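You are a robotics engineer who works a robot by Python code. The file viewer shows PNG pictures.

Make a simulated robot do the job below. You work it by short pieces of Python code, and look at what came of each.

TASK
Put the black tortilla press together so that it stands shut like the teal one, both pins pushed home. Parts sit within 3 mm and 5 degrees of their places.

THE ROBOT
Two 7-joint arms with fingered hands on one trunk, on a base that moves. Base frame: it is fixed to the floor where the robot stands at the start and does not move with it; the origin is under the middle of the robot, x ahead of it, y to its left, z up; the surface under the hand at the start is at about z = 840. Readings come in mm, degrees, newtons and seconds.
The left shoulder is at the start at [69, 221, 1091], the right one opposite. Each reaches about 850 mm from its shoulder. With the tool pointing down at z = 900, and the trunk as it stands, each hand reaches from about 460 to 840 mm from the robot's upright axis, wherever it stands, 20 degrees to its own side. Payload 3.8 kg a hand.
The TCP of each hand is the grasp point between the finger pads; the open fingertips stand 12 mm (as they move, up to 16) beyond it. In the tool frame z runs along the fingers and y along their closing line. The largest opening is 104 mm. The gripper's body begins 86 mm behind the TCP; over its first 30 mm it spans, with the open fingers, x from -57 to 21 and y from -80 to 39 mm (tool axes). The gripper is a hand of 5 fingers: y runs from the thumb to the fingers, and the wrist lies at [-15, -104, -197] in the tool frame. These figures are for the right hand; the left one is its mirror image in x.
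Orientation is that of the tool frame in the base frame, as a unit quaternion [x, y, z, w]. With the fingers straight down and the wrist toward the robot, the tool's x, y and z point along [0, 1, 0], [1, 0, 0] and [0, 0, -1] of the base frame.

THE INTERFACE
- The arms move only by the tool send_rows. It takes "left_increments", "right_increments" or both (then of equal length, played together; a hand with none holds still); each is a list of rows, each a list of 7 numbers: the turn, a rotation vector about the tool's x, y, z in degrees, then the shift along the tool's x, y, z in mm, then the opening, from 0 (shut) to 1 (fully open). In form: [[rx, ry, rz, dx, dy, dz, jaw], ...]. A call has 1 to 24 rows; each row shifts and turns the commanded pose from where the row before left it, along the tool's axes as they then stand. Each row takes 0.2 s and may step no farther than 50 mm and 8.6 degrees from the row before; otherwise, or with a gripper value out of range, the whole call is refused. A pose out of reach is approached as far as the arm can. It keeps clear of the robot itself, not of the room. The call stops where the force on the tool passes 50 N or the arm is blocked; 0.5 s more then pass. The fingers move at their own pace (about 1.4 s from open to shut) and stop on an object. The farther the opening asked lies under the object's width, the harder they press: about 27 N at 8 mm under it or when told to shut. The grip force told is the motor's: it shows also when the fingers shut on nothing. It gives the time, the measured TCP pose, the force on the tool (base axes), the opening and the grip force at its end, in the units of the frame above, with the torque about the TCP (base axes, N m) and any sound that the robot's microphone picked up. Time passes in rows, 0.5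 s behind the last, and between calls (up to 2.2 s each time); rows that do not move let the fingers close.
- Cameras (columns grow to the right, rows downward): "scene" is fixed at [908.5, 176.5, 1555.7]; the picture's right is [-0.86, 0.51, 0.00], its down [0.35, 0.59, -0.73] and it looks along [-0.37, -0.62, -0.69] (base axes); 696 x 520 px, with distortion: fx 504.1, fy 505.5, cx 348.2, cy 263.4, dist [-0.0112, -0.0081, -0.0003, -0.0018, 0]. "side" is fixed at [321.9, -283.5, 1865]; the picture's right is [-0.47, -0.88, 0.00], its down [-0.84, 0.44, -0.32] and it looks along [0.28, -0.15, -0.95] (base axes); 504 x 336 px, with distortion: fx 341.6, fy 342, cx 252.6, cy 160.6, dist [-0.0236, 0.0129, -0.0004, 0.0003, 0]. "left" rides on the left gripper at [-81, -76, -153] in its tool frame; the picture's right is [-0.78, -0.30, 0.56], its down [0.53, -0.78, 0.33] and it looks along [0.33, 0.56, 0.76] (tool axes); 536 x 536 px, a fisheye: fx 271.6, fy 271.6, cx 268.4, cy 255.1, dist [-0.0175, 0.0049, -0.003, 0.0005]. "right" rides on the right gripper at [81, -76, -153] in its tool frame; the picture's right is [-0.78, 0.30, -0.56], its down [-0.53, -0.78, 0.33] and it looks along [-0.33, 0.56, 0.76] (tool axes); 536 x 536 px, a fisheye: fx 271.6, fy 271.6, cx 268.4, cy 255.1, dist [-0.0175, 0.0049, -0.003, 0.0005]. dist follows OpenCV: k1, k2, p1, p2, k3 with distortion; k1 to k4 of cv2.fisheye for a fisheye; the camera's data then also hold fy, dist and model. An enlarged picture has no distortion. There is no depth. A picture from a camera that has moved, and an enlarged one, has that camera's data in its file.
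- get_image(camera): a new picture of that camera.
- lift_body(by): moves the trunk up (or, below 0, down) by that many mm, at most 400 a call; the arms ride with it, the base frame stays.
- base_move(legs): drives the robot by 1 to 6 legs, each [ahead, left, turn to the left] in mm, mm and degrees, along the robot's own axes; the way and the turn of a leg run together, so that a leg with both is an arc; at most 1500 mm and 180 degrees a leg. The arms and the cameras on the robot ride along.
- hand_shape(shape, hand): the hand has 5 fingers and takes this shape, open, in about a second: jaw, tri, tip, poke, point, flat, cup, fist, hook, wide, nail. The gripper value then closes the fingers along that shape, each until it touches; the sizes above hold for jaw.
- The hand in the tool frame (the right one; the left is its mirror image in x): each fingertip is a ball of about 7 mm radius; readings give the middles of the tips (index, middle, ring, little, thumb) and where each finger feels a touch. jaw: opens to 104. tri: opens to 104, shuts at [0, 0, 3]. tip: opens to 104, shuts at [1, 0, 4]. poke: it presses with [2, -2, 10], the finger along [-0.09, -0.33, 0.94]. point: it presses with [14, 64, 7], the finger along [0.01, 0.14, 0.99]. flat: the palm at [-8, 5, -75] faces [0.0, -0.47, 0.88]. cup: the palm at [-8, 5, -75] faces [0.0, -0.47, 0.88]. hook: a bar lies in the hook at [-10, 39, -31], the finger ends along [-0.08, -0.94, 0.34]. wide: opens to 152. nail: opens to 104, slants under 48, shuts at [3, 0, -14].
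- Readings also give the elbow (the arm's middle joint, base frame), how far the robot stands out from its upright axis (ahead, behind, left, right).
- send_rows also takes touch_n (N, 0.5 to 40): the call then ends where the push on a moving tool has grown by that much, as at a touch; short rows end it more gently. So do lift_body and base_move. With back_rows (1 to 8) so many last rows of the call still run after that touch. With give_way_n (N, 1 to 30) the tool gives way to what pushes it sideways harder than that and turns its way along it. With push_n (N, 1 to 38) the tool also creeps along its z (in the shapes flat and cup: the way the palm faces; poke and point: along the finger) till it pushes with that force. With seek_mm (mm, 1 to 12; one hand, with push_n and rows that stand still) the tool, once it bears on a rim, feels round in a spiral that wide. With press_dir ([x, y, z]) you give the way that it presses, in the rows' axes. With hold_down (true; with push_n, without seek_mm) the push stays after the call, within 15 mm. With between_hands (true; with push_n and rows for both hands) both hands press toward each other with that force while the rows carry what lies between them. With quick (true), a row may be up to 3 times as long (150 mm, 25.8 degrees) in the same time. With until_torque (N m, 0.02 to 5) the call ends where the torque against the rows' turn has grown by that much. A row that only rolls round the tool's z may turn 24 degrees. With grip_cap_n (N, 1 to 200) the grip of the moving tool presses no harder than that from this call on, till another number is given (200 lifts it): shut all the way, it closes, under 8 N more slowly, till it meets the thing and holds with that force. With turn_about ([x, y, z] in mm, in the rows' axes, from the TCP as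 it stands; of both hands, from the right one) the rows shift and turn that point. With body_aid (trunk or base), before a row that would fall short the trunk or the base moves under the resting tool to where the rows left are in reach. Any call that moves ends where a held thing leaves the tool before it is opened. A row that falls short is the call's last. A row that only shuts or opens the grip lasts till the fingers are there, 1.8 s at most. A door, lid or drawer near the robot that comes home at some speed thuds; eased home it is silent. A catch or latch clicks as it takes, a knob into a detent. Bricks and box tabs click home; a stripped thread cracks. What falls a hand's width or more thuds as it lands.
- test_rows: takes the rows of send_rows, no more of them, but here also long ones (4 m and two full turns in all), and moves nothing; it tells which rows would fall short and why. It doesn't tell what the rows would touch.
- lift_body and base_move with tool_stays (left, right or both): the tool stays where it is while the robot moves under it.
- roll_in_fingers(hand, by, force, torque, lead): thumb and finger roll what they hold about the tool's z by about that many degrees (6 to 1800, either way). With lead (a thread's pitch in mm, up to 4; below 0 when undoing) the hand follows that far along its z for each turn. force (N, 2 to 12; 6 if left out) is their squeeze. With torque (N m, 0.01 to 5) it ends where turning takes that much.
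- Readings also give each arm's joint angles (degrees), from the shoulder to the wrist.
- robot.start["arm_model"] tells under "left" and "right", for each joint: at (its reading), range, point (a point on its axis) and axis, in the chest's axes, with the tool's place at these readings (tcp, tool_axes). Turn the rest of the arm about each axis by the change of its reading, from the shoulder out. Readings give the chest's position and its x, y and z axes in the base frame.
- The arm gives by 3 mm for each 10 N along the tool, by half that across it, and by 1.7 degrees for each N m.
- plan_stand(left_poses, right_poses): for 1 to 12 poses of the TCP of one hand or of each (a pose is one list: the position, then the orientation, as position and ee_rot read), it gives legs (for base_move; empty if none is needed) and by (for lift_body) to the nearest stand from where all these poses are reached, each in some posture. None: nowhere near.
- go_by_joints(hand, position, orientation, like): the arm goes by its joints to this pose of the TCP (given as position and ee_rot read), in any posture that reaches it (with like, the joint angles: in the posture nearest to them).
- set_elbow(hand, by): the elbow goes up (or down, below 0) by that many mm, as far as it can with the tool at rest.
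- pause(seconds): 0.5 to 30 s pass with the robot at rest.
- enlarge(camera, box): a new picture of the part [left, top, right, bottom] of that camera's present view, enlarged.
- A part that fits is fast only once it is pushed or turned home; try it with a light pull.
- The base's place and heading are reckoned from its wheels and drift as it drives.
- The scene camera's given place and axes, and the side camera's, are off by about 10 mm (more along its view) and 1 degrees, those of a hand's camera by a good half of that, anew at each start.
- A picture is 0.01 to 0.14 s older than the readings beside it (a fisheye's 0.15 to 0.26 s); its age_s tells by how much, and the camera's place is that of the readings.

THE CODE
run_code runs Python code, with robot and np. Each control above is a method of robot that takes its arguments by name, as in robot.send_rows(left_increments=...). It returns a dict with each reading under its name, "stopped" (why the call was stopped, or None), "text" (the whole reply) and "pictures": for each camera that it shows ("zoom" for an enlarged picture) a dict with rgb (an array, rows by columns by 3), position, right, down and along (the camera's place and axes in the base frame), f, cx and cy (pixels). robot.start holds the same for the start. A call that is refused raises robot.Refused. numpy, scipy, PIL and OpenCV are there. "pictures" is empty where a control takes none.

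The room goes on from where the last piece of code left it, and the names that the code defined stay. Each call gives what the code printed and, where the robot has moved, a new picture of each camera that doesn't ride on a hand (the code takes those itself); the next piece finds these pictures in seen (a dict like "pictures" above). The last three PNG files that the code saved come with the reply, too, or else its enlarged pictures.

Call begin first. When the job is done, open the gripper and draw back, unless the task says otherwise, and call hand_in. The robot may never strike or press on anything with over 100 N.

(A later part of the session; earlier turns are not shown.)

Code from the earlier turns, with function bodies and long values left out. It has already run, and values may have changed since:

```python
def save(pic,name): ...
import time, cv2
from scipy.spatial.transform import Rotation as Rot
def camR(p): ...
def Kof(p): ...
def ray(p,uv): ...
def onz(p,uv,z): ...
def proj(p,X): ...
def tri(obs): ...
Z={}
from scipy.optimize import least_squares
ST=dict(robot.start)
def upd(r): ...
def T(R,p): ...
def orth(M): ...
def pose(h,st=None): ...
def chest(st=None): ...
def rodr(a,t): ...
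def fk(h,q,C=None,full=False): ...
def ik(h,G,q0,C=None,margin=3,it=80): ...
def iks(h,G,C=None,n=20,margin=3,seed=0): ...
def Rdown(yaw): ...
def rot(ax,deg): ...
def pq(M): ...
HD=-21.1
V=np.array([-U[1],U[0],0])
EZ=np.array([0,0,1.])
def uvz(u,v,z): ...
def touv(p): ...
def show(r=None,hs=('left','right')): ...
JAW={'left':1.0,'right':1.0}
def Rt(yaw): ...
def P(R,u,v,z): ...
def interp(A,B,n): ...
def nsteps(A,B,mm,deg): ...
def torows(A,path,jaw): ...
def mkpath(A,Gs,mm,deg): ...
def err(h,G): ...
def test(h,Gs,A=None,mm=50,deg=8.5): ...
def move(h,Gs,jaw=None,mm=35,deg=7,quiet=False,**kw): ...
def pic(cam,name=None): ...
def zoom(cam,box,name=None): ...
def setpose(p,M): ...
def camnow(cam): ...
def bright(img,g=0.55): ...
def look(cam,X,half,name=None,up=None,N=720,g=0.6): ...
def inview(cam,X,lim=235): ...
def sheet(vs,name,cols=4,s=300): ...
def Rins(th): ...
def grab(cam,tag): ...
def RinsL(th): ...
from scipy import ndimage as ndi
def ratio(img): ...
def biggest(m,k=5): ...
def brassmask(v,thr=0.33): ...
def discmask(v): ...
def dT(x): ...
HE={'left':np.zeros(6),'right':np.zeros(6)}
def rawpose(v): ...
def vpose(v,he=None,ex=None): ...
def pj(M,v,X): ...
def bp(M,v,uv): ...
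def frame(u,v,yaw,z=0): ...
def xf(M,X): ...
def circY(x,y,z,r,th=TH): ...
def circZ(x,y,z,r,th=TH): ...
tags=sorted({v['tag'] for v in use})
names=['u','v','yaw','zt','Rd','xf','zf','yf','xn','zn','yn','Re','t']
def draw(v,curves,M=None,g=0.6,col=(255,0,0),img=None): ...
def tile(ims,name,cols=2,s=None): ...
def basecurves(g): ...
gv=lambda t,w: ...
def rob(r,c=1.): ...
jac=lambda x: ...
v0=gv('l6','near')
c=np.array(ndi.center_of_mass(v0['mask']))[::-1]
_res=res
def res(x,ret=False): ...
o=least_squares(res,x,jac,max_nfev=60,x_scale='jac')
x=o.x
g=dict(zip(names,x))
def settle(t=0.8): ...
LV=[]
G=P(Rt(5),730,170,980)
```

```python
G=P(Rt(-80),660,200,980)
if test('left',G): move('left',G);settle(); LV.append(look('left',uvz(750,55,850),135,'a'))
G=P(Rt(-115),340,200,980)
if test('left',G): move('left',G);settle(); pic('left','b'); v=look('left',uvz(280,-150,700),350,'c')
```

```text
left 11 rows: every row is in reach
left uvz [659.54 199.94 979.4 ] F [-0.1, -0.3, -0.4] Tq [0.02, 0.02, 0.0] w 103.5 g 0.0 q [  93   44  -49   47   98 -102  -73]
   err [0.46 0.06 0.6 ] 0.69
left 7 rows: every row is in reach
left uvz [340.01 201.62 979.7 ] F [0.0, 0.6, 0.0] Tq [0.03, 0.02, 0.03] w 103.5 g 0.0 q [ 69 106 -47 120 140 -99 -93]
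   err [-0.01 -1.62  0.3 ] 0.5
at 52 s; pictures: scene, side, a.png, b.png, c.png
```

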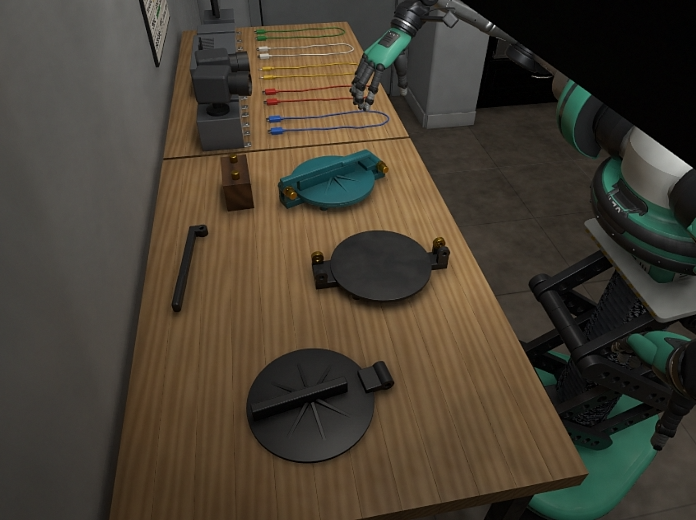

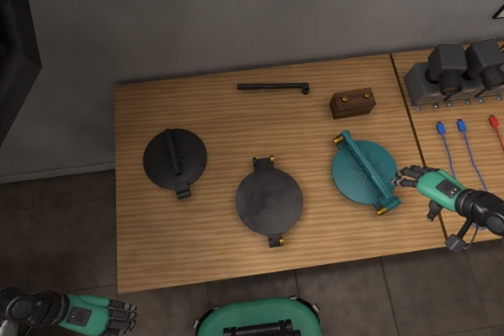

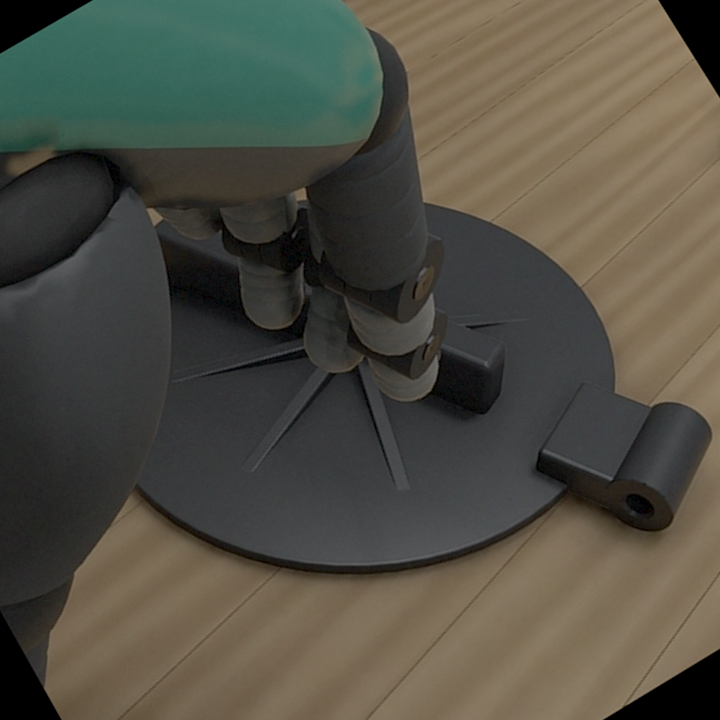

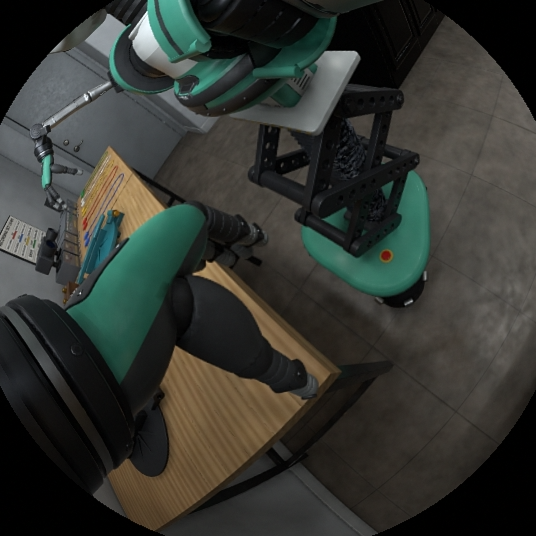

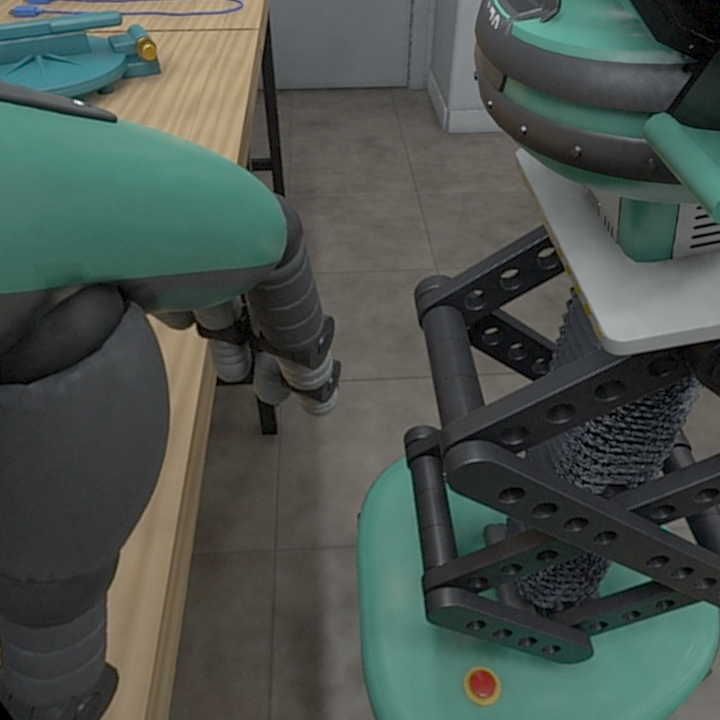

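```python
v=Z['c'];M=vpose(v)
def onplane(v,uv,n,d,M=None):
    M=vpose(v) if M is None else M; r=bp(M,v,uv); X=M[:3,3]+r*((d-M[:3,3]@n)/(r@n))[:,None]; return X if len(X)>1 else X[0]
def triv(obs):
    A=np.zeros((3,3));b=np.zeros(3);L=[]
    for v,uv in obs:
        M=vpose(v);d=bp(M,v,uv)[0];Q=np.eye(3)-np.outer(d,d);A+=Q;b+=Q@M[:3,3];L.append((Q,M[:3,3]))
    X=np.linalg.solve(A,b);return X,np.array([np.linalg.norm(Q@(X-o)) for Q,o in L])
print('link',touv(onplane(v,(445,460),V,-50)),touv(onplane(v,(415,300),V,-260)),'belly',touv(onplane(v,(473,40),V,-150)),'base',touv(onplane(v,(358,560),V,-150)))
print('table edge',touv(onplane(v,[(270,0),(180,560)],EZ,840)))
A_,B_=LV[0],LV[1]
for n,a,b in[('blk L',(387,598),(540,455)),('blk R',(498,576),(583,383)),('rib end L',(413,499),(489,366)),('rib end R',(454,494),(504,340)),('ray',(280,508),(403,490)),('ray2',(205,385),(250,472))]:
    X,e=triv([(A_,a),(B_,b)]);print(n,touv(X),e)
```

```text
link [207.5  -50.   679.06] [ 211.6  -260.    694.17] belly [ 204.26 -150.    998.35] base [ 279.8  -150.    333.53]
table edge [[ 388.63 -866.65  840.  ]
 [ 383.85  129.19  840.  ]]
blk L [675.84  49.01 855.72] [0.01 0.01]
blk R [683.41   9.75 854.96] [0.23 0.23]
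rib end L [705.74  41.9  873.85] [0.9 0.9]
rib end R [708.14  28.51 874.79] [0.08 0.08]
ray [706.82  85.61 845.68] [0.71 0.71]
ray2 [752.24 114.74 845.57] [0.92 0.92]
at 52 s; pictures: none, as the robot has not moved
```

```python
move('left',P(Rt(-80),560,150,990),jaw=0.45)
r=upd(robot.base_move(legs=[[95,0,0]]));show(r);print(r['robot x, y, heading'],r['left_fingertips'])
G=P(Rt(-79),755,45,950)
ok=test('left',[G,P(Rt(-79),755,45,865)])
if ok: move('left',G);settle(); v=look('left',uvz(745,45,850),135,'a')
```

```text
left uvz [560.13 149.79 990.4 ] F [0.1, -0.3, 0.6] Tq [-0.01, -0.02, 0.02] w 45.7 g 0.0 q [ 77  63 -41  88 110 -96 -53]
   err [-0.13  0.21 -0.4 ] 0.67
left uvz [653.59 150.37 992.9 ] F [0.1, -0.1, 0.5] Tq [0.01, -0.03, -0.02] w 45.8 g 0.1 q [ 77  63 -41  89 110 -95 -53]
right uvz [ 611.48 -560.23 1041.4 ] F [0.4, 0.2, -0.2] Tq [0.01, 0.03, 0.03] w 104.1 g 0.1 q [-13  88  50 103 105 -79 -16]
[79.0, -189.6, -21.3] [[-6.4, 29.6, 4.4], [11.6, 30.7, 3.3], [27.0, 31.0, -0.1], [42.0, 32.4, -12.1], [0.7, -31.2, 3.4]]
left 6 rows: every row is in reach
left uvz [755.11  45.06 948.  ] F [0.4, -0.7, -0.8] Tq [0.02, -0.01, 0.01] w 45.8 g 0.1 q [ 84  38 -49  68  95 -90 -52]
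   err [-0.11 -0.06  2.  ] 0.34
at 57 s; pictures: scene, side, a.png
```

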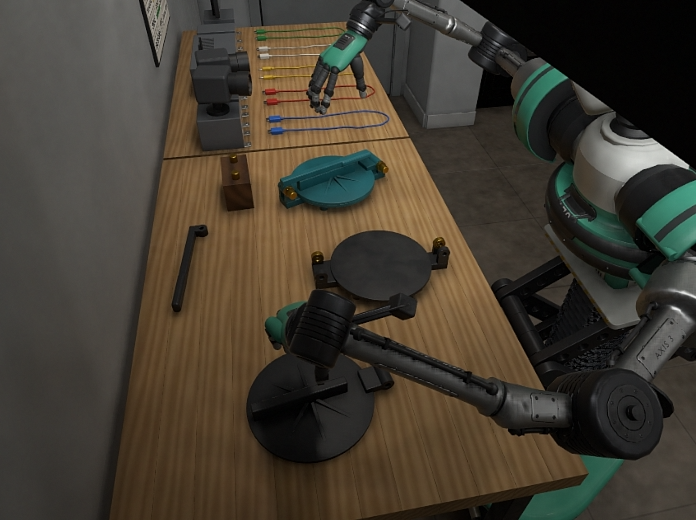

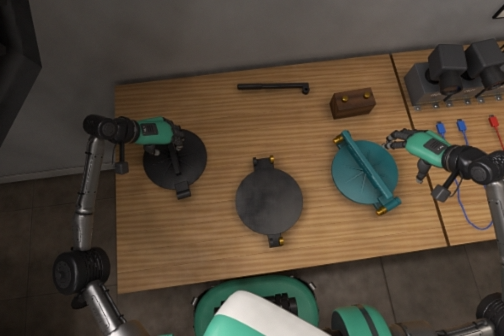

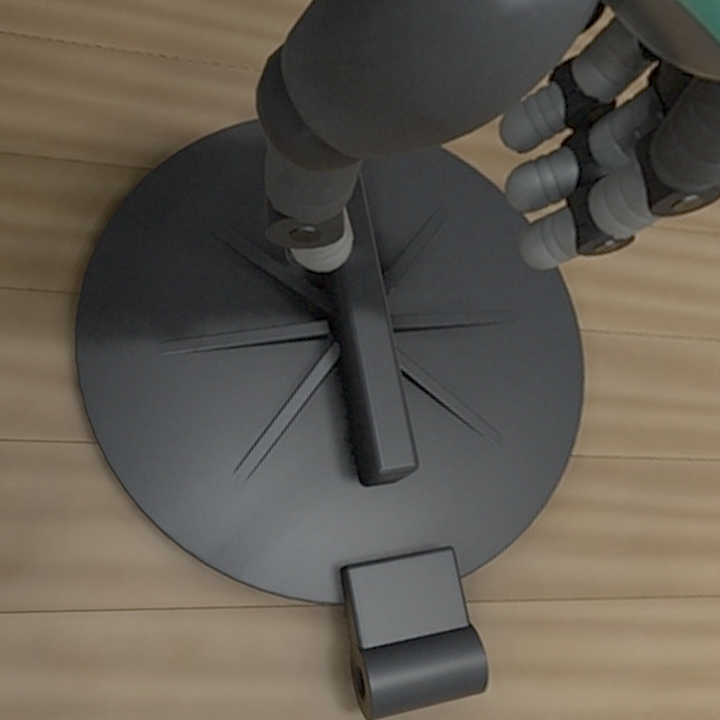

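```python
LV.append(Z['a'])
def edgepts(v,X,Tn,M,rad=8,pol=0,gam=0.6,minmag=1.2):
    # X sample points, Tn tangents -> found edge pixels, normals, strength
    if 'gray' not in v: v['gray']=cv2.GaussianBlur(bright(v['rgb'],gam).astype(np.float32),(0,0),1.0)
    p=pj(M,v,X);t=pj(M,v,X+0.1*Tn)-p;t/=np.linalg.norm(t,axis=1)[:,None]+1e-9;n=np.c_[-t[:,1],t[:,0]]
    s=np.arange(-rad,rad+.01,0.5)
    prof=0
    for k in(-2,0,2):
        Q=p[:,None]+n[:,None]*s[None,:,None]+k*t[:,None]
        prof=prof+np.stack([ndi.map_coordinates(v['gray'][...,c],[Q[...,1],Q[...,0]],order=1,mode='nearest') for c in range(3)],-1)/3
    gr=np.linalg.norm(np.gradient(prof,0.5,axis=1),axis=2)/1.73
    i=gr.argmax(1);mag=gr.max(1);N=v['rgb'].shape[0]
    ok=(i>0)&(i<len(s)-1)&(mag>minmag)&(p.min(1)>rad)&(p.max(1)<N-rad)
    return p+n*s[i][:,None],n,ok
def samp(C,closed=False,step=3.):
    C=np.array(C,float)
    if closed: C=np.r_[C,C[:1]]
    X=[];Tn=[]
    for a,b in zip(C[:-1],C[1:]):
        L=np.linalg.norm(b-a);k=max(1,int(L/step))
        for j in range(k): X.append(a+(b-a)*(j+.5)/k);Tn.append((b-a)/L)
    return np.array(X),np.array(Tn)
def rect(x0,x1,w,z): return np.array([[x0,-w,z],[x1,-w,z],[x1,w,z],[x0,w,z.__float__()]])
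LID=dict(tl=5.,xr0=-95.,xr1=60.,wr=8.,zr=34.,xb=82.,wb=20.5,zb=15.5,xk=123.5,zk=10.5,rk=11.5)
def lidcurves(L=LID):
    return [circZ(0,0,L['tl'],100),rect(L['xr0'],L['xr1'],L['wr'],L['zr']),rect(L['xb'],L['xk']-10,L['wb'],L['zb']),circY(L['xk'],L['wb'],L['zk'],L['rk']),circY(L['xk'],-L['wb'],L['zk'],L['rk']),circY(L['xk'],L['wb'],L['zk'],5.2),circY(L['xk'],-L['wb'],L['zk'],5.2)]
def fitcircle(Xs):
    Xs=np.array(Xs)[:,:2];A=np.c_[2*Xs,np.ones(len(Xs))];s=np.linalg.lstsq(A,(Xs**2).sum(1),rcond=None)[0];return s[:2],np.sqrt(s[2]+s[:2]@s[:2])
def discfit(v,c,z,R=100,rad=12,it=3,skip=None):
    M=vpose(v);c=np.array(c,float)
    for k in range(it):
        X,Tn=samp(circZ(c[0],c[1],z,R),True,8);q,n,ok=edgepts(v,X,Tn,M,rad if k<it-1 else 5,minmag=3)
        ok&=((X-M[:3,3])[:,:2]*(X[:,:2]-c[:2])).sum(1)>-2000
        Y=onplane(v,q[ok],EZ,z)
        o=least_squares(lambda p:np.linalg.norm(Y[:,:2]-p,axis=1)-R,c[:2],loss='cauchy',f_scale=.3);c[:2]=o.x
    return np.r_[c[:2],z],int((np.abs(o.fun)<.5).sum()),len(Y)
v=LV[2]
c,R_=fitcircle(onplane(v,[(76,325),(582,370),(150,515),(520,527),(230,131)],EZ,845));print(touv(np.r_[c,845]),R_)
c,n1,n2=discfit(v,np.r_[c,845],845);print(touv(c),n1,n2)
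print('blk',touv(onplane(v,[(343,567),(453,547),(361,650),(470,626)],EZ,855.5)))
print('rib',touv(onplane(v,[(381,474),(417,468),(362,180)],EZ,874.5)))
c0,n1,n2=discfit(LV[0],uvz(765,46,845),845,rad=25);print(touv(c0),n1,n2)
print('rib0',touv(onplane(LV[0],[(413,499),(454,494),(335,124),(372,120)],EZ,874.5)))
print('blk0',touv(onplane(LV[0],[(387,598),(498,576)],EZ,855.5)))
```

```text
[763.47  46.06 845.  ] 99.40935327026041
[764.01  46.84 845.  ] 34 58
blk [[675.47  50.59 855.5 ]
 [682.4   10.77 855.5 ]
 [649.18  44.48 855.5 ]
 [656.06   5.83 855.5 ]]
rib [[704.29  41.96 874.5 ]
 [706.69  29.46 874.5 ]
 [814.25  47.67 874.5 ]]
[764.93  46.15 845.  ] 35 62
rib0 [[706.44  42.42 874.5 ]
 [708.27  28.48 874.5 ]
 [851.44  68.93 874.5 ]
 [854.32  54.43 874.5 ]]
blk0 [[675.85  48.97 855.5 ]
 [683.17   9.79 855.5 ]]
at 57 s; pictures: none, as the robot has not moved
```

```python
LIDT=frame(764.2,46.6,190.5,840)
gp=xf(LIDT,[6,0,25.5]);G=T(Rt(-79.5),gp)
move('left',T(G[:3,:3],gp+EZ*25),mm=20)
r=move('left',G,mm=5,touch_n=6)
def grip(h,jaw,n=1,**kw):
    JAW[h]=jaw; r=upd(robot.send_rows(**{h+'_increments':[[0,0,0,0,0,0,jaw]]*n},**kw)); show(r,(h,)); print('   tips',r[h+'_fingertips']); return r
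if not r['stopped']:
    r=grip('left',0.0,3); settle(); look('left',gp,70,'a')
```

```text
left uvz [758.24  44.44 890.7 ] F [-1.2, 0.3, -0.2] Tq [-0.04, 0.03, -0.03] w 45.8 g 0.2 q [ 79  39 -51  68  95 -85 -56]
   err [ 0.06  1.06 -0.2 ] 0.32
left uvz [758.26  46.06 865.4 ] F [-0.7, 0.3, 1.1] Tq [-0.01, 0.01, -0.01] w 45.8 g 0.0 q [ 77  38 -51  68  95 -83 -59]
   err [ 0.04 -0.55  0.1 ] 0.35
left uvz [758.34  45.56 865.3 ] F [-1.3, -0.7, 2.6] Tq [-0.1, -0.07, -0.2] w 12.0 g 27.3 q [ 77  38 -51  67  95 -83 -59]
left_touch [[-5.9, 10.8, 3.0], [9.5, 11.5, 7.1], [28.0, 10.6, 0.2], [43.0, 10.6, -5.9], [0.0, -5.1, 2.5]]
   tips [[-6.8, 15.1, 3.0], [11.3, 14.9, 3.4], [28.5, 14.4, 0.2], [43.1, 11.0, -11.9], [-0.4, -10.1, 2.6]]
at 63 s; pictures: scene, side, a.png
```

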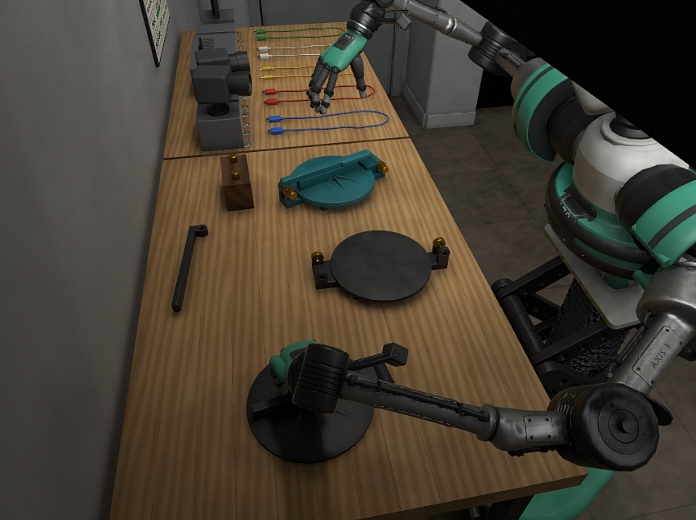

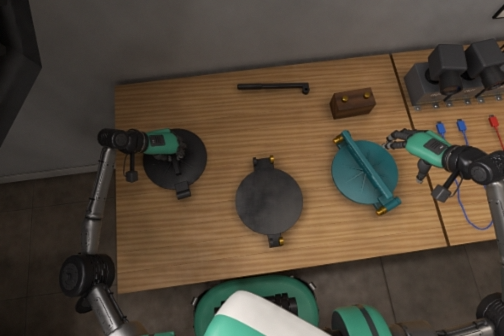

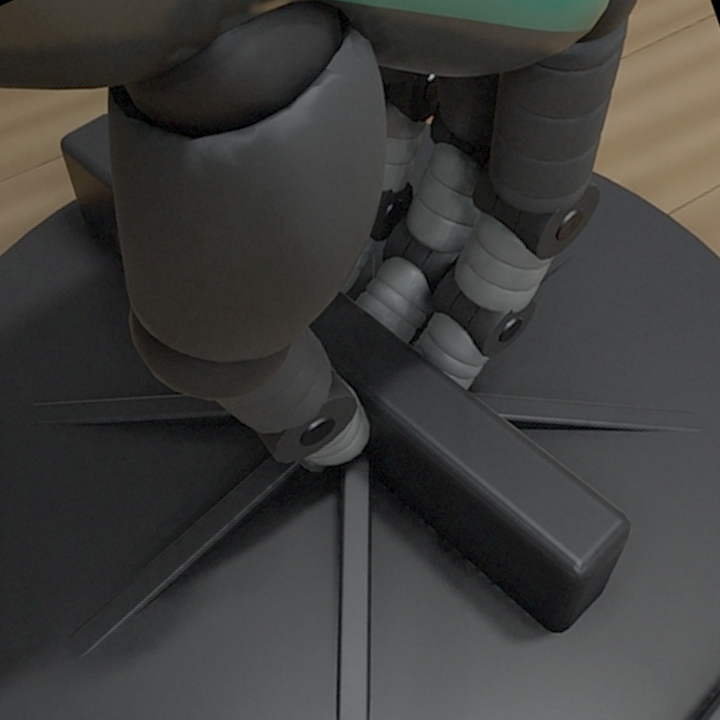

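```python
G0=G.copy();vb=look('left',xf(LIDT,[40,0,10]),110);Tb=pose('left')
def shift(G,u=0,v=0,z=0): H=G.copy();H[:3,3]+=uvz(u,v,z);return H
r=move('left',shift(G0,z=12),mm=2); r=settle(1.0);show(r,('left',))
va=look('left',xf(LIDT,[40,0,22]),110)
tile([bright(vb['rgb']),bright(va['rgb'])],'a',2,560)
look('scene',xf(LIDT,[0,0,20]),140,'b');
```

```text
left uvz [760.24  48.43 870.7 ] F [0.9, 0.1, -15.5] Tq [-0.03, 0.06, -0.08] w 10.7 g 26.8 q [ 78  38 -51  67  94 -84 -58]
left_touch [[-6.6, 11.4, 3.9], [11.0, 10.2, 4.5], [27.4, 10.1, -0.7], None, [0.6, -4.7, 2.2]]
   err [-1.94 -2.92  6.8 ] 0.83
left uvz [760.1   47.95 870.8 ] F [-0.1, 1.2, -14.7] Tq [0.01, 0.05, -0.11] w 10.2 g 26.8 q [ 78  38 -51  67  94 -84 -58]
left_touch [[-5.3, 10.6, 4.8], [11.7, 9.9, 4.7], [26.9, 10.0, -0.3], None, [0.1, -6.1, 3.3]]
at 66 s; pictures: scene, side, a.png, b.png
```

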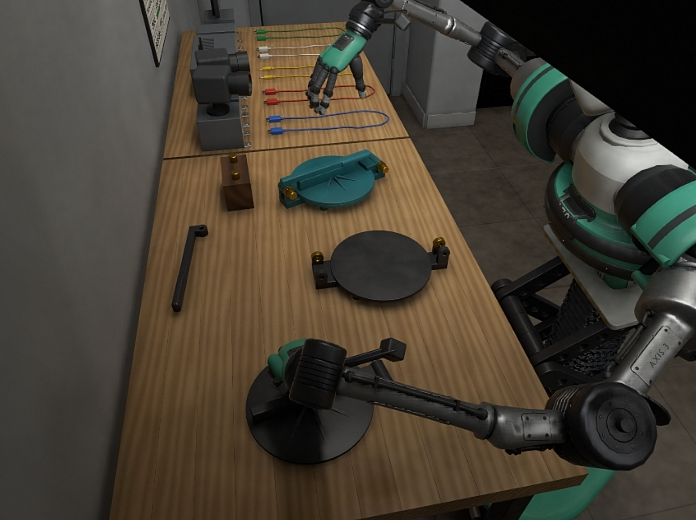

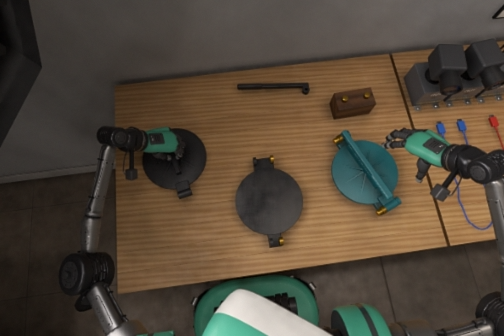

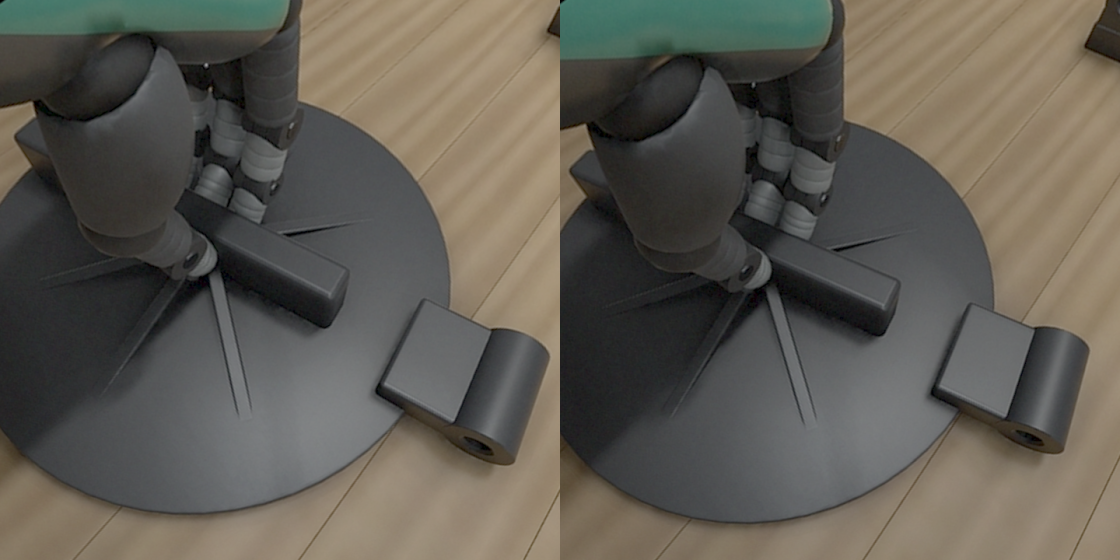

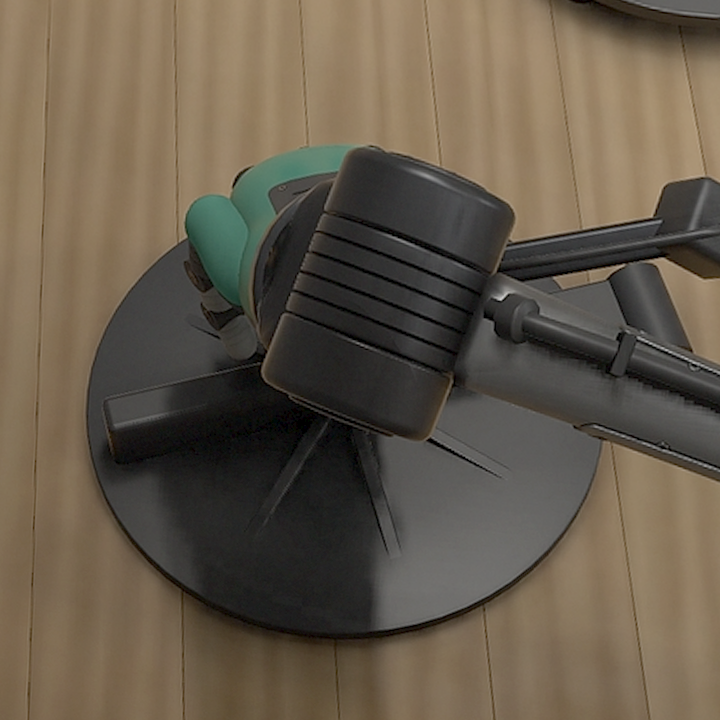

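```python
def pnp(v,X,uv,M0,M=None):
    M=vpose(v) if M is None else M
    o=least_squares(lambda x:(pj(M,v,xf(M0@dT(x),X))-uv).ravel(),np.zeros(6)); return M0@dT(o.x),o.x,np.abs(o.fun).max()
LID.update(xr0=-91.,xr1=58.5,wr=7.5,zr=34.5,xb=88.5,zb=15.5,wb=20.3)
def lidedges(L=LID):
    E=[samp(circZ(0,0,L['tl'],100),True,5),samp(rect(L['xr0'],L['xr1'],L['wr'],L['zr']),True,3),samp(rect(L['xb'],L['xk']-9,L['wb'],L['zb']),True,2)]
    return np.vstack([e[0] for e in E]),np.vstack([e[1] for e in E])
tile([draw(vb,[xf(LIDT,c) for c in lidcurves()]),draw(va,[xf(LIDT,c) for c in lidcurves()])],'a',2)
```

```text
at 66 s; pictures: a.png
```

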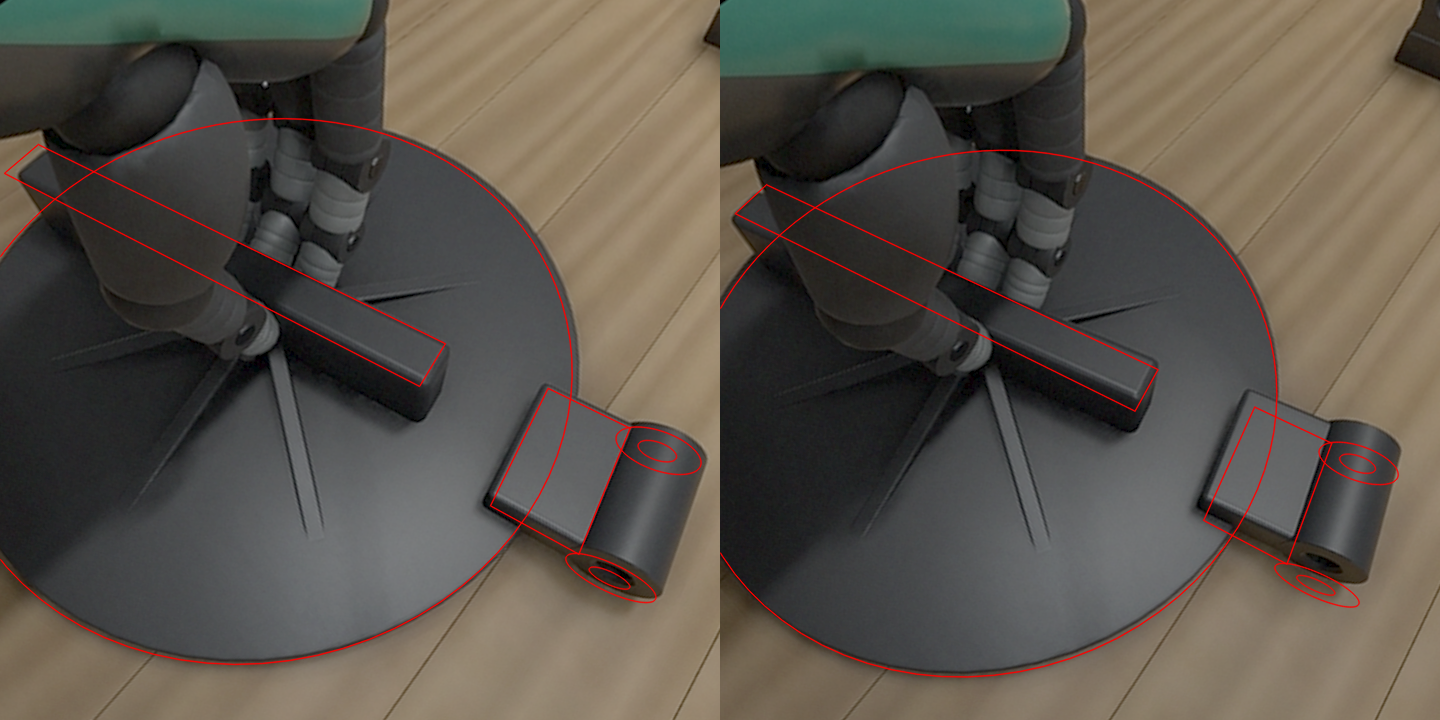

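```python
print(ST['left_fingertips'])
def rel(h,d,n=1,jaw=None,quiet=False,**kw):
    if jaw is not None: JAW[h]=jaw
    dd=pose(h)[:3,:3].T@uvz(*d)/n
    r=upd(robot.send_rows(**{h+'_increments':[[0,0,0,*[float(a) for a in dd],JAW[h]]]*n},**kw))
    if not quiet: show(r,(h,))
    return r
r=rel('left',(0,0,3),3); r=settle(0.8); show(r,('left',));print(ST['left_fingertips'])
vc=look('left',xf(LIDT,[40,0,22]),110)
tile([draw(vc,[xf(LIDT,c) for c in lidcurves()])],'a',1)
```

```text
[[-4.5, 15.0, 2.6], [11.7, 15.1, 3.8], [27.0, 15.2, 0.2], [43.1, 11.0, -11.9], [-0.3, -10.1, 3.7]]
left uvz [759.84  47.52 874.  ] F [0.0, 0.0, -16.0] Tq [0.0, 0.01, -0.06] w 10.1 g 26.8 q [ 78  38 -51  67  94 -84 -58]
left_touch [[-5.5, 10.6, 4.0], [12.3, 9.5, 3.3], [26.6, 9.1, -0.5], None, [-0.6, -4.6, 3.9]]
left uvz [759.84  47.52 874.4 ] F [-0.5, 0.4, -15.8] Tq [0.0, 0.04, -0.06] w 10.2 g 26.7 q [ 78  38 -51  67  94 -84 -58]
left_touch [[-5.7, 10.9, 4.6], [11.2, 10.8, 3.9], [26.8, 8.6, 0.0], None, [-0.5, -5.4, 2.6]]
[[-4.5, 14.6, 4.2], [11.7, 15.1, 3.8], [26.8, 14.1, -0.6], [43.1, 11.0, -11.9], [-0.3, -10.1, 3.7]]
at 68 s; pictures: scene, side, a.png
```

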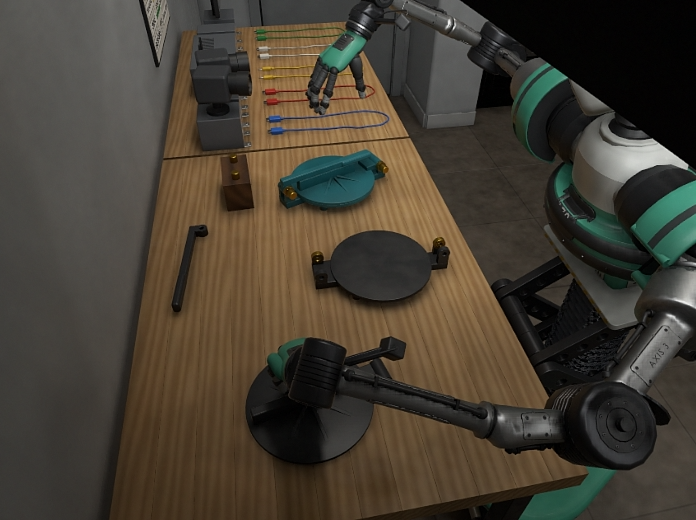

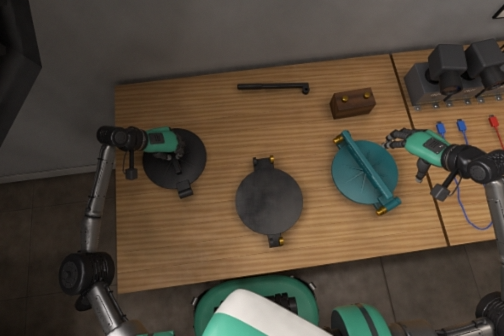

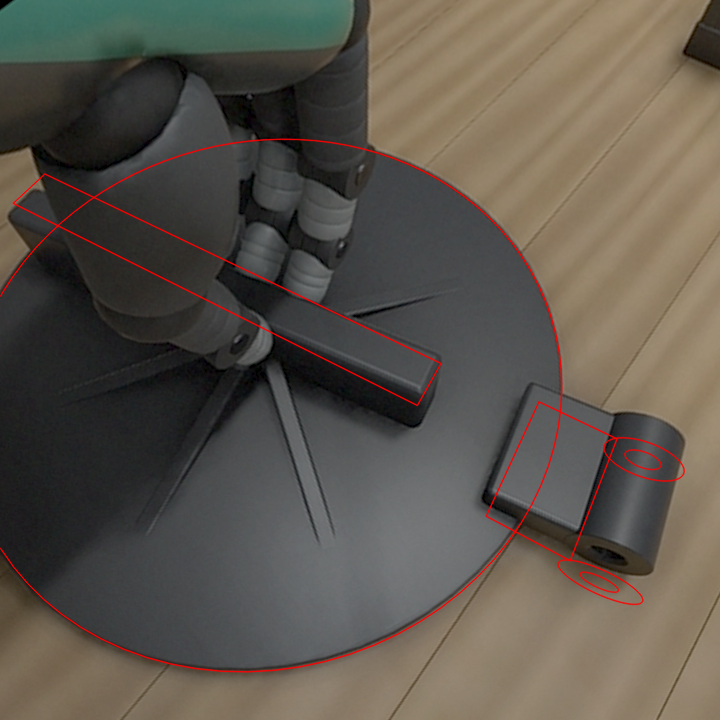

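```python
r=rel('left',(0,0,-5.5),4); r=settle(0.6); show(r,('left',))
grip('left',0.42,3)
r=move('left',T(Rt(-77),uvz(758.5,45.5,866)),mm=5,touch_n=5); settle()
v=look('left',xf(LIDT,[40,0,15]),110)
def fitpose(views,M0,E,dofs=(0,1,5),rads=(12,6,4),minmag=1.5,verbose=True):
    X0,T0_=E;M=M0.copy();dofs=list(dofs)
    for rad in rads:
        obs=[]
        for v in views:
            C=vpose(v);q,n,ok=edgepts(v,xf(M,X0),T0_@M[:3,:3].T,C,rad,minmag=minmag); obs.append((v,C,q[ok],n[ok],X0[ok]))
        def f(p):
            x=np.zeros(6);x[dofs]=p;Mx=M@dT(x)
            return np.concatenate([((pj(C,v,xf(Mx,X))-q)*n).sum(1) for v,C,q,n,X in obs])
        o=least_squares(f,np.zeros(len(dofs)),loss='cauchy',f_scale=rad/5+0.5);x=np.zeros(6);x[dofs]=o.x;M=M@dT(x)
    if verbose: print('fit',descr(M),'inl',int((np.abs(o.fun)<1.5).sum()),'/',len(o.fun))
    return M
def descr(M):
    e=Rot.from_matrix(rot(EZ,-HD)@M[:3,:3]).as_euler('ZYX',degrees=True); return 'uvz %s yaw %.2f pitch %.2f roll %.2f'%(touv(M[:3,3]),*e)
LID.update(xr0=-87.,xr1=59.5,wr=8,xb=88,wb=20.5)
LIDT=fitpose([v],frame(764.2,46.6,193.5,840),lidedges())
tile([draw(v,[xf(LIDT,c) for c in lidcurves()])],'a',1)
for u_,v_ in[(620,60),(600,110),(560,80)]:
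    test('left',[P(Rt(-60),u_,v_,870),P(Rt(0),u_,v_,870),P(Rt(90),u_,v_,870)])
```

```text
left uvz [759.85  47.21 873.7 ] F [0.6, 0.6, -4.4] Tq [-0.04, -0.01, -0.02] w 11.5 g 26.8 q [ 78  38 -51  67  94 -84 -58]
left_touch [[-5.8, 10.1, 2.8], [9.7, 9.9, 4.0], [27.7, 8.8, 0.7], None, [-0.4, -5.9, 2.1]]
left uvz [759.81  47.3  873.7 ] F [1.0, -0.3, -3.2] Tq [-0.02, -0.04, -0.05] w 11.6 g 27.2 q [ 78  38 -51  67  94 -84 -58]
left_touch [[-6.7, 10.3, 3.3], [10.0, 10.0, 3.4], [28.2, 9.2, -0.7], None, [-0.5, -5.1, 1.4]]
left uvz [759.3   47.53 873.9 ] F [-0.1, -0.6, -0.9] Tq [0.02, 0.04, -0.02] w 44.1 g 0.1 q [ 78  38 -51  67  94 -84 -58]
   tips [[-6.5, 28.8, 3.7], [10.9, 28.8, 3.9], [27.0, 29.1, 0.0], [42.2, 30.7, -11.7], [-0.2, -29.7, 3.2]]
left uvz [757.18  44.68 867.  ] F [0.1, 0.2, -0.3] Tq [0.01, -0.02, -0.01] w 44.1 g 0.1 q [ 76  40 -50  70  94 -81 -55]
   err [ 1.32  0.82 -1.  ] 0.17
fit uvz [765.41  46.46 840.  ] yaw -166.88 pitch 0.00 roll 0.00 inl 74 / 137
left 22 rows: every row is in reach
left 23 rows: every row is in reach
left 24 rows: left hand would fall short: row 13 (row 13: joint 4 at its end (1 is at the shoulder); short by 1.0 mm and 7.0 degrees; another posture of the arm reaches the last pose; with body_aid the robot looks for a place from which the rows are in reach)
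at 74 s; pictures: scene, side, a.png
```

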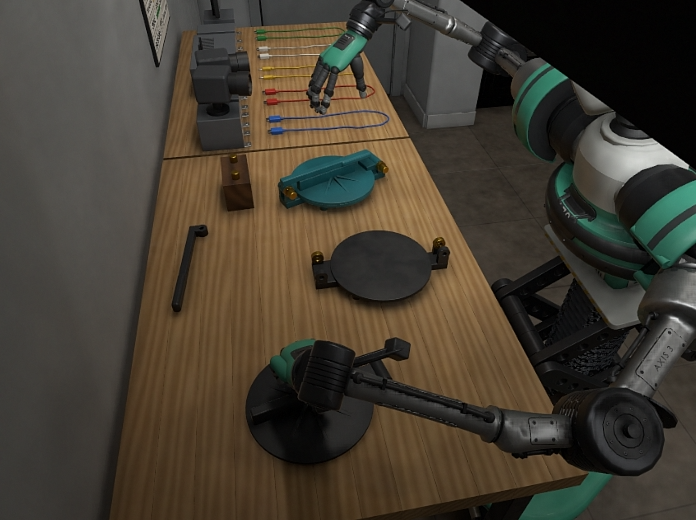

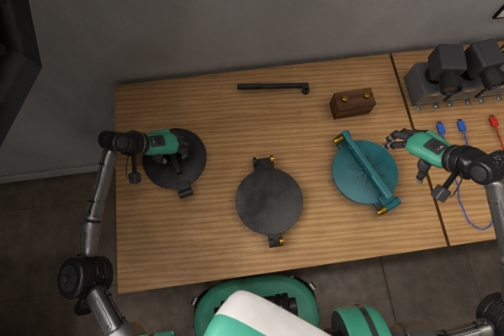

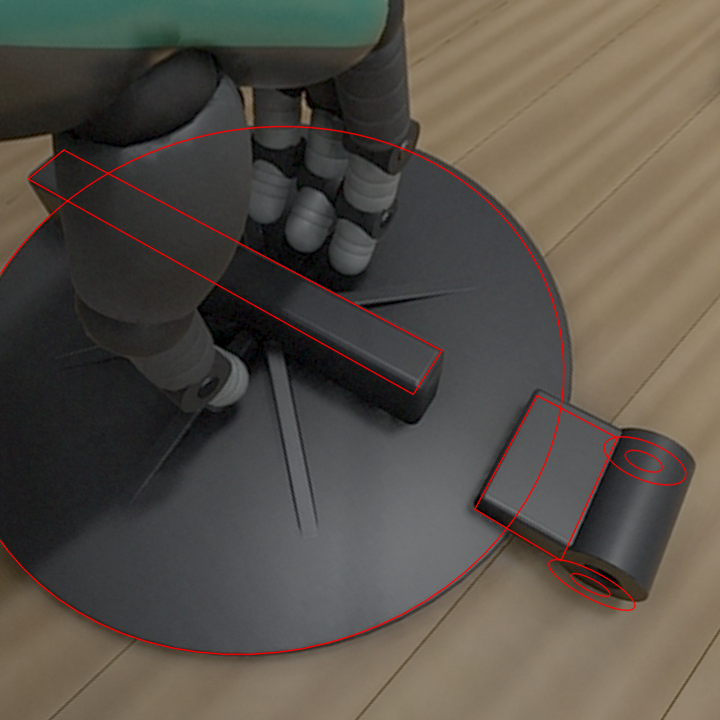

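```python
r=rel('left',(0,0,-7),7,touch_n=3)
if r['stopped']: rel('left',(0,0,2),2)
grip('left',0.0,3)
rel('left',(0,0,3.2),3)
r=settle(0.6);show(r,('left',))
def lidpath(A,c0,c1,dyaw,n):
    out=[]
    for i in range(1,n+1):
        s=i/n; R=rot(EZ,dyaw*s); c=c0+(c1-c0)*s
        out.append(T(R@A[:3,:3],c+R@(A[:3,3]-c0)))
    return out
def run(h,path,A=None,**kw):
    A=pose(h) if A is None else A; rows=torows(A,path,JAW[h])
    for i in range(0,len(rows),24):
        r=upd(robot.send_rows(**{h+'_increments':rows[i:i+24]},**kw))
        if r['stopped']: break
    show(r,(h,));return r
c0=uvz(765,46.5,840);c1=uvz(700,55,840)
r=run('left',lidpath(pose('left'),c0,c1,20,16));r=settle(0.6);show(r,('left',))
LIDT=frame(700,55,193.1+20,840)
v=look('left',xf(LIDT,[40,0,15]),110)
tile([draw(v,[xf(LIDT,c) for c in lidcurves()])],'a',1)
```

```text
STOPPED: stopped in row 6 (left hand): the force on the tool changed by as much as was asked; the commanded pose now lies on the row's line, as far along as the tool got
left uvz [757.58  44.19 865.3 ] F [-0.1, -0.9, 1.8] Tq [-0.02, 0.02, 0.0] w 44.1 g 0.0 q [ 76  40 -50  70  94 -81 -56]
left_touch [None, [6.7, 27.8, 11.9], None, None, None]
left uvz [757.53  44.6  865.4 ] F [0.5, -0.6, 0.0] Tq [-0.03, 0.01, -0.03] w 43.4 g 0.1 q [ 76  40 -50  70  94 -81 -56]
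left_touch [None, [6.9, 27.9, 13.5], None, None, None]
left uvz [758.4   45.15 867.  ] F [1.2, -3.3, 2.0] Tq [-0.02, -0.06, -0.08] w 9.2 g 27.2 q [ 76  40 -50  70  94 -81 -56]
left_touch [[-9.0, 7.8, 4.0], [10.4, 8.5, 4.8], [27.0, 7.2, 0.4], None, [-0.4, -8.3, 2.9]]
   tips [[-8.8, 12.3, 3.7], [10.5, 12.4, 3.9], [26.9, 12.9, 0.1], [42.4, 9.4, -11.8], [-1.3, -13.2, 3.0]]
left uvz [758.04  45.23 867.3 ] F [1.8, -3.4, -3.3] Tq [-0.08, -0.02, -0.04] w 8.9 g 26.8 q [ 76  39 -50  70  94 -81 -55]
left_touch [[-8.9, 8.1, 3.7], [10.1, 7.9, 4.8], [26.9, 8.2, 0.3], None, [-0.7, -7.8, 2.2]]
left uvz [758.14  45.26 867.3 ] F [2.3, -3.3, -3.8] Tq [-0.07, 0.01, -0.06] w 8.9 g 26.7 q [ 76  39 -50  70  94 -81 -55]
left_touch [[-9.4, 8.3, 3.5], [10.7, 8.0, 4.5], [26.8, 8.2, 0.5], None, [-1.4, -7.8, 3.2]]
left uvz [695.19  51.73 867.5 ] F [3.9, -2.1, -1.4] Tq [-0.03, 0.01, -0.22] w 8.3 g 27.5 q [ 64  57 -47 100  87 -69 -25]
left_touch [[-4.1, 6.5, 3.2], [10.9, 8.5, 4.0], [28.6, 8.0, -0.2], None, [-0.3, -8.9, 3.1]]
left uvz [695.22  51.64 867.5 ] F [3.5, -1.9, -2.4] Tq [-0.01, 0.01, -0.22] w 8.3 g 27.0 q [ 64  57 -47 100  87 -69 -25]
left_touch [[-3.5, 7.3, 4.3], [11.3, 7.4, 3.4], [28.3, 7.9, -0.3], None, [-0.6, -9.7, 3.0]]
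at 84 s; pictures: scene, side, a.png
```

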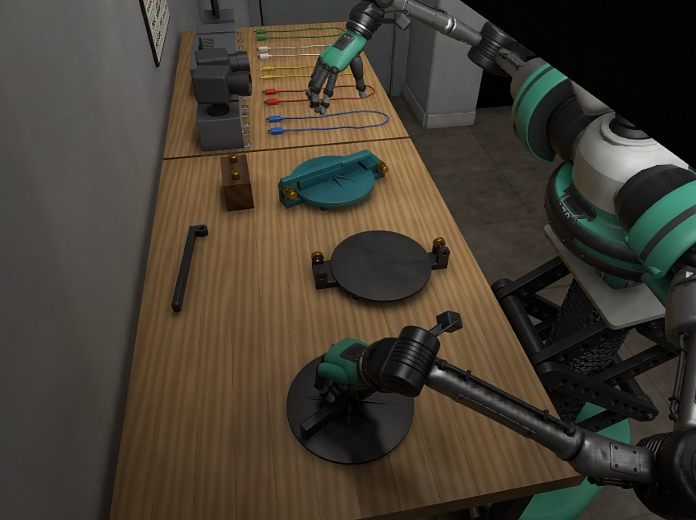

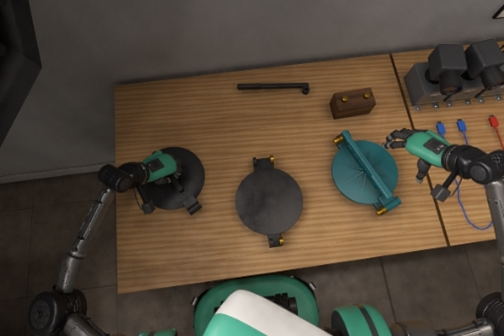

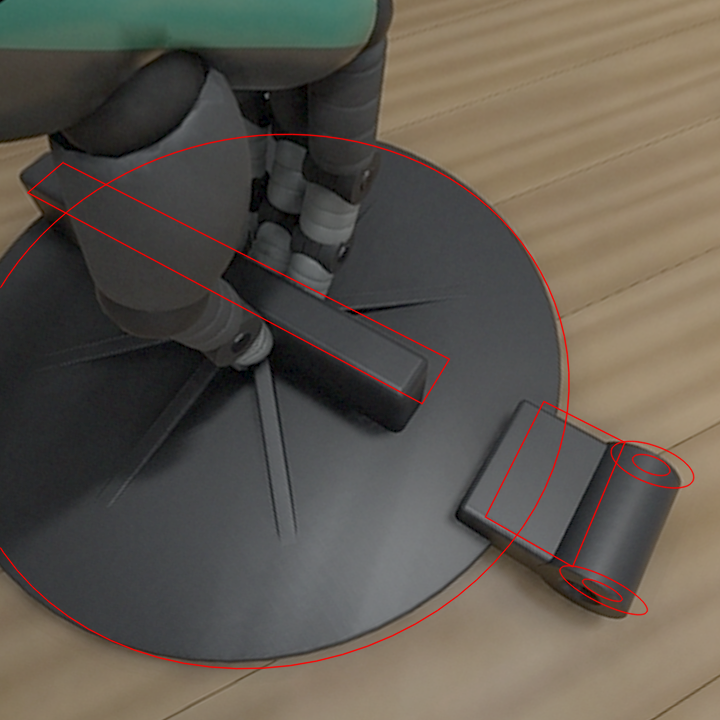

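```python
c1=uvz(704,55,840);c2=uvz(640,65,840);c3=uvz(622,62,840)
pth=lidpath(pose('left'),c1,c2,45,20)
pth+=lidpath(pth[-1],c2,c3,52,20)
pth+=lidpath(pth[-1],c3,c3,52,20)
if test('left',[pth[19],pth[39],pth[59]]):
    for k in range(3):
        r=run('left',pth[20*k:20*k+20],A=None if k==0 else pth[20*k-1])
        if r['stopped'] or abs(r['left_contact_force'][2])>10: break
    r=settle(0.6)
    LIDT=frame(622,62,0,840)
    v=look('left',xf(LIDT,[20,0,15]),130)
    tile([draw(v,[xf(LIDT,c) for c in lidcurves()])],'a',1)
```

```text
left 20 rows: every row is in reach
left uvz [637.52  55.63 868.8 ] F [2.8, 1.3, -0.7] Tq [-0.01, -0.02, -0.53] w 8.5 g 27.5 q [ 59  68 -49 128  54 -71  43]
left_touch [[-5.5, 6.0, 2.5], [11.7, 9.3, 3.8], [29.5, 12.1, 0.7], None, [0.4, -9.7, 2.8]]
left uvz [626.35  52.07 867.4 ] F [-0.1, 0.5, -3.2] Tq [0.0, 0.01, -0.58] w 8.9 g 27.1 q [  63   49  -54  127   33 -114   91]
left_touch [[-4.4, 4.3, 3.4], [12.8, 9.4, 4.0], [28.9, 15.7, 0.6], None, [-0.8, -11.1, 2.5]]
left uvz [629.52  59.41 868.  ] F [-0.5, 0.5, -1.7] Tq [-0.02, 0.03, -0.58] w 9.0 g 27.1 q [ 110   40 -103  105   79 -115  154]
left_touch [[-5.3, 5.3, 4.8], [11.0, 10.6, 3.4], [28.0, 17.2, 0.1], None, [-1.9, -11.1, 3.1]]
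at 98 s; pictures: scene, side, a.png
```

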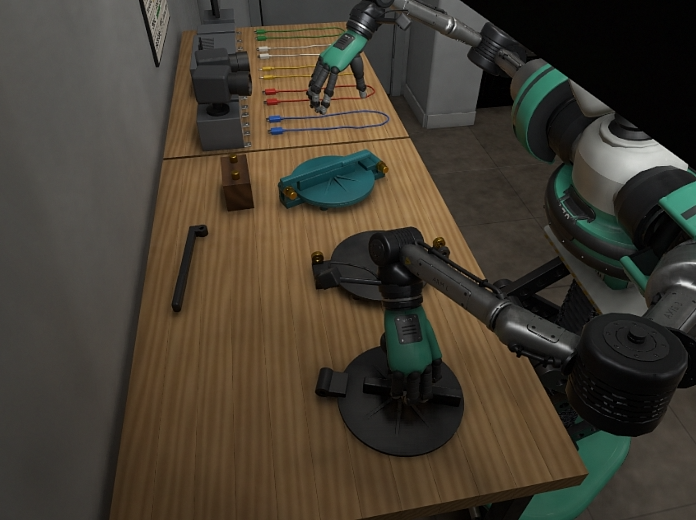

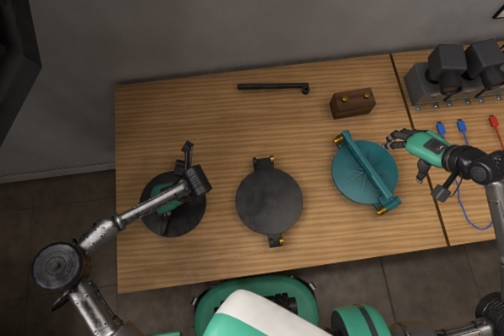

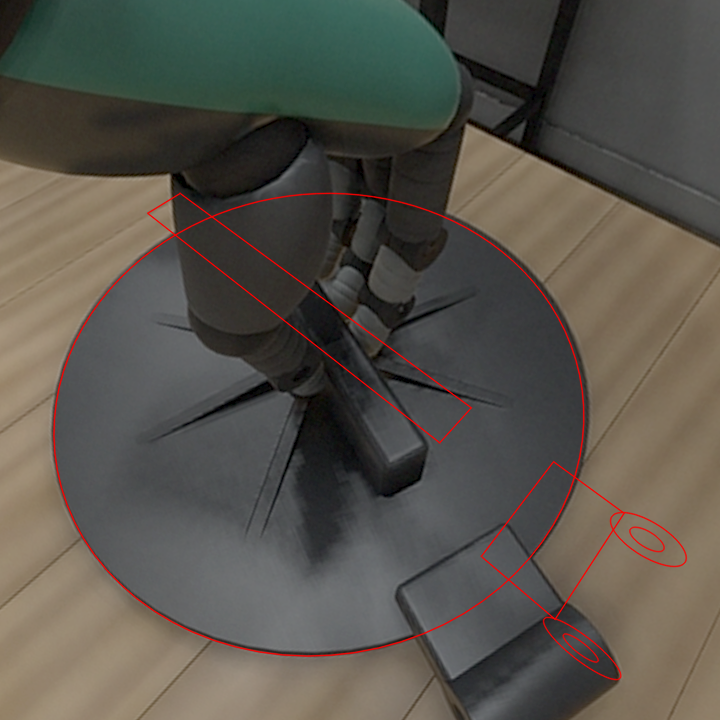

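```python
grip('left',0.5,4)
A=pose('left')
r=move('left',shift(A,z=70),mm=15)
Gs=[P(Rt(45),640,60,950),P(Rt(0),650,80,960),P(Rt(-60),620,150,970),P(Rt(-100),600,170,970)]
if test('left',Gs): move('left',Gs)
settle()
v=look('left',uvz(635,55,850),135)
LIDT=fitpose([v],frame(622,62,-20,840),lidedges(),rads=(20,12,6,4))
tile([draw(v,[xf(LIDT,c) for c in lidcurves()])],'a',1)
```

```text
left uvz [629.71  59.48 868.5 ] F [0.7, 0.5, -0.5] Tq [0.0, -0.03, -0.01] w 52.6 g 0.1 q [ 110   39 -103  105   79 -115  155]
   tips [[-6.2, 33.3, 3.5], [10.7, 33.7, 4.2], [28.0, 33.5, 0.1], [42.3, 35.5, -11.7], [-0.2, -33.8, 3.4]]
left uvz [629.97  58.51 938.8 ] F [-0.4, -0.7, 0.2] Tq [0.02, -0.04, 0.0] w 52.6 g 0.1 q [ 123   38 -108  104   89 -116  152]
   err [-0.27  0.97 -0.3 ] 0.0
left 20 rows: every row is in reach
left uvz [601.13 170.22 968.1 ] F [0.6, -0.6, -0.4] Tq [-0.01, 0.0, 0.02] w 52.6 g 0.0 q [118  75 -98  93 132 -91 -79]
   err [-1.13 -0.22  1.9 ] 0.39
fit uvz [622.29  60.4  840.  ] yaw -19.87 pitch 0.00 roll 0.00 inl 78 / 125
at 109 s; pictures: scene, side, a.png
```

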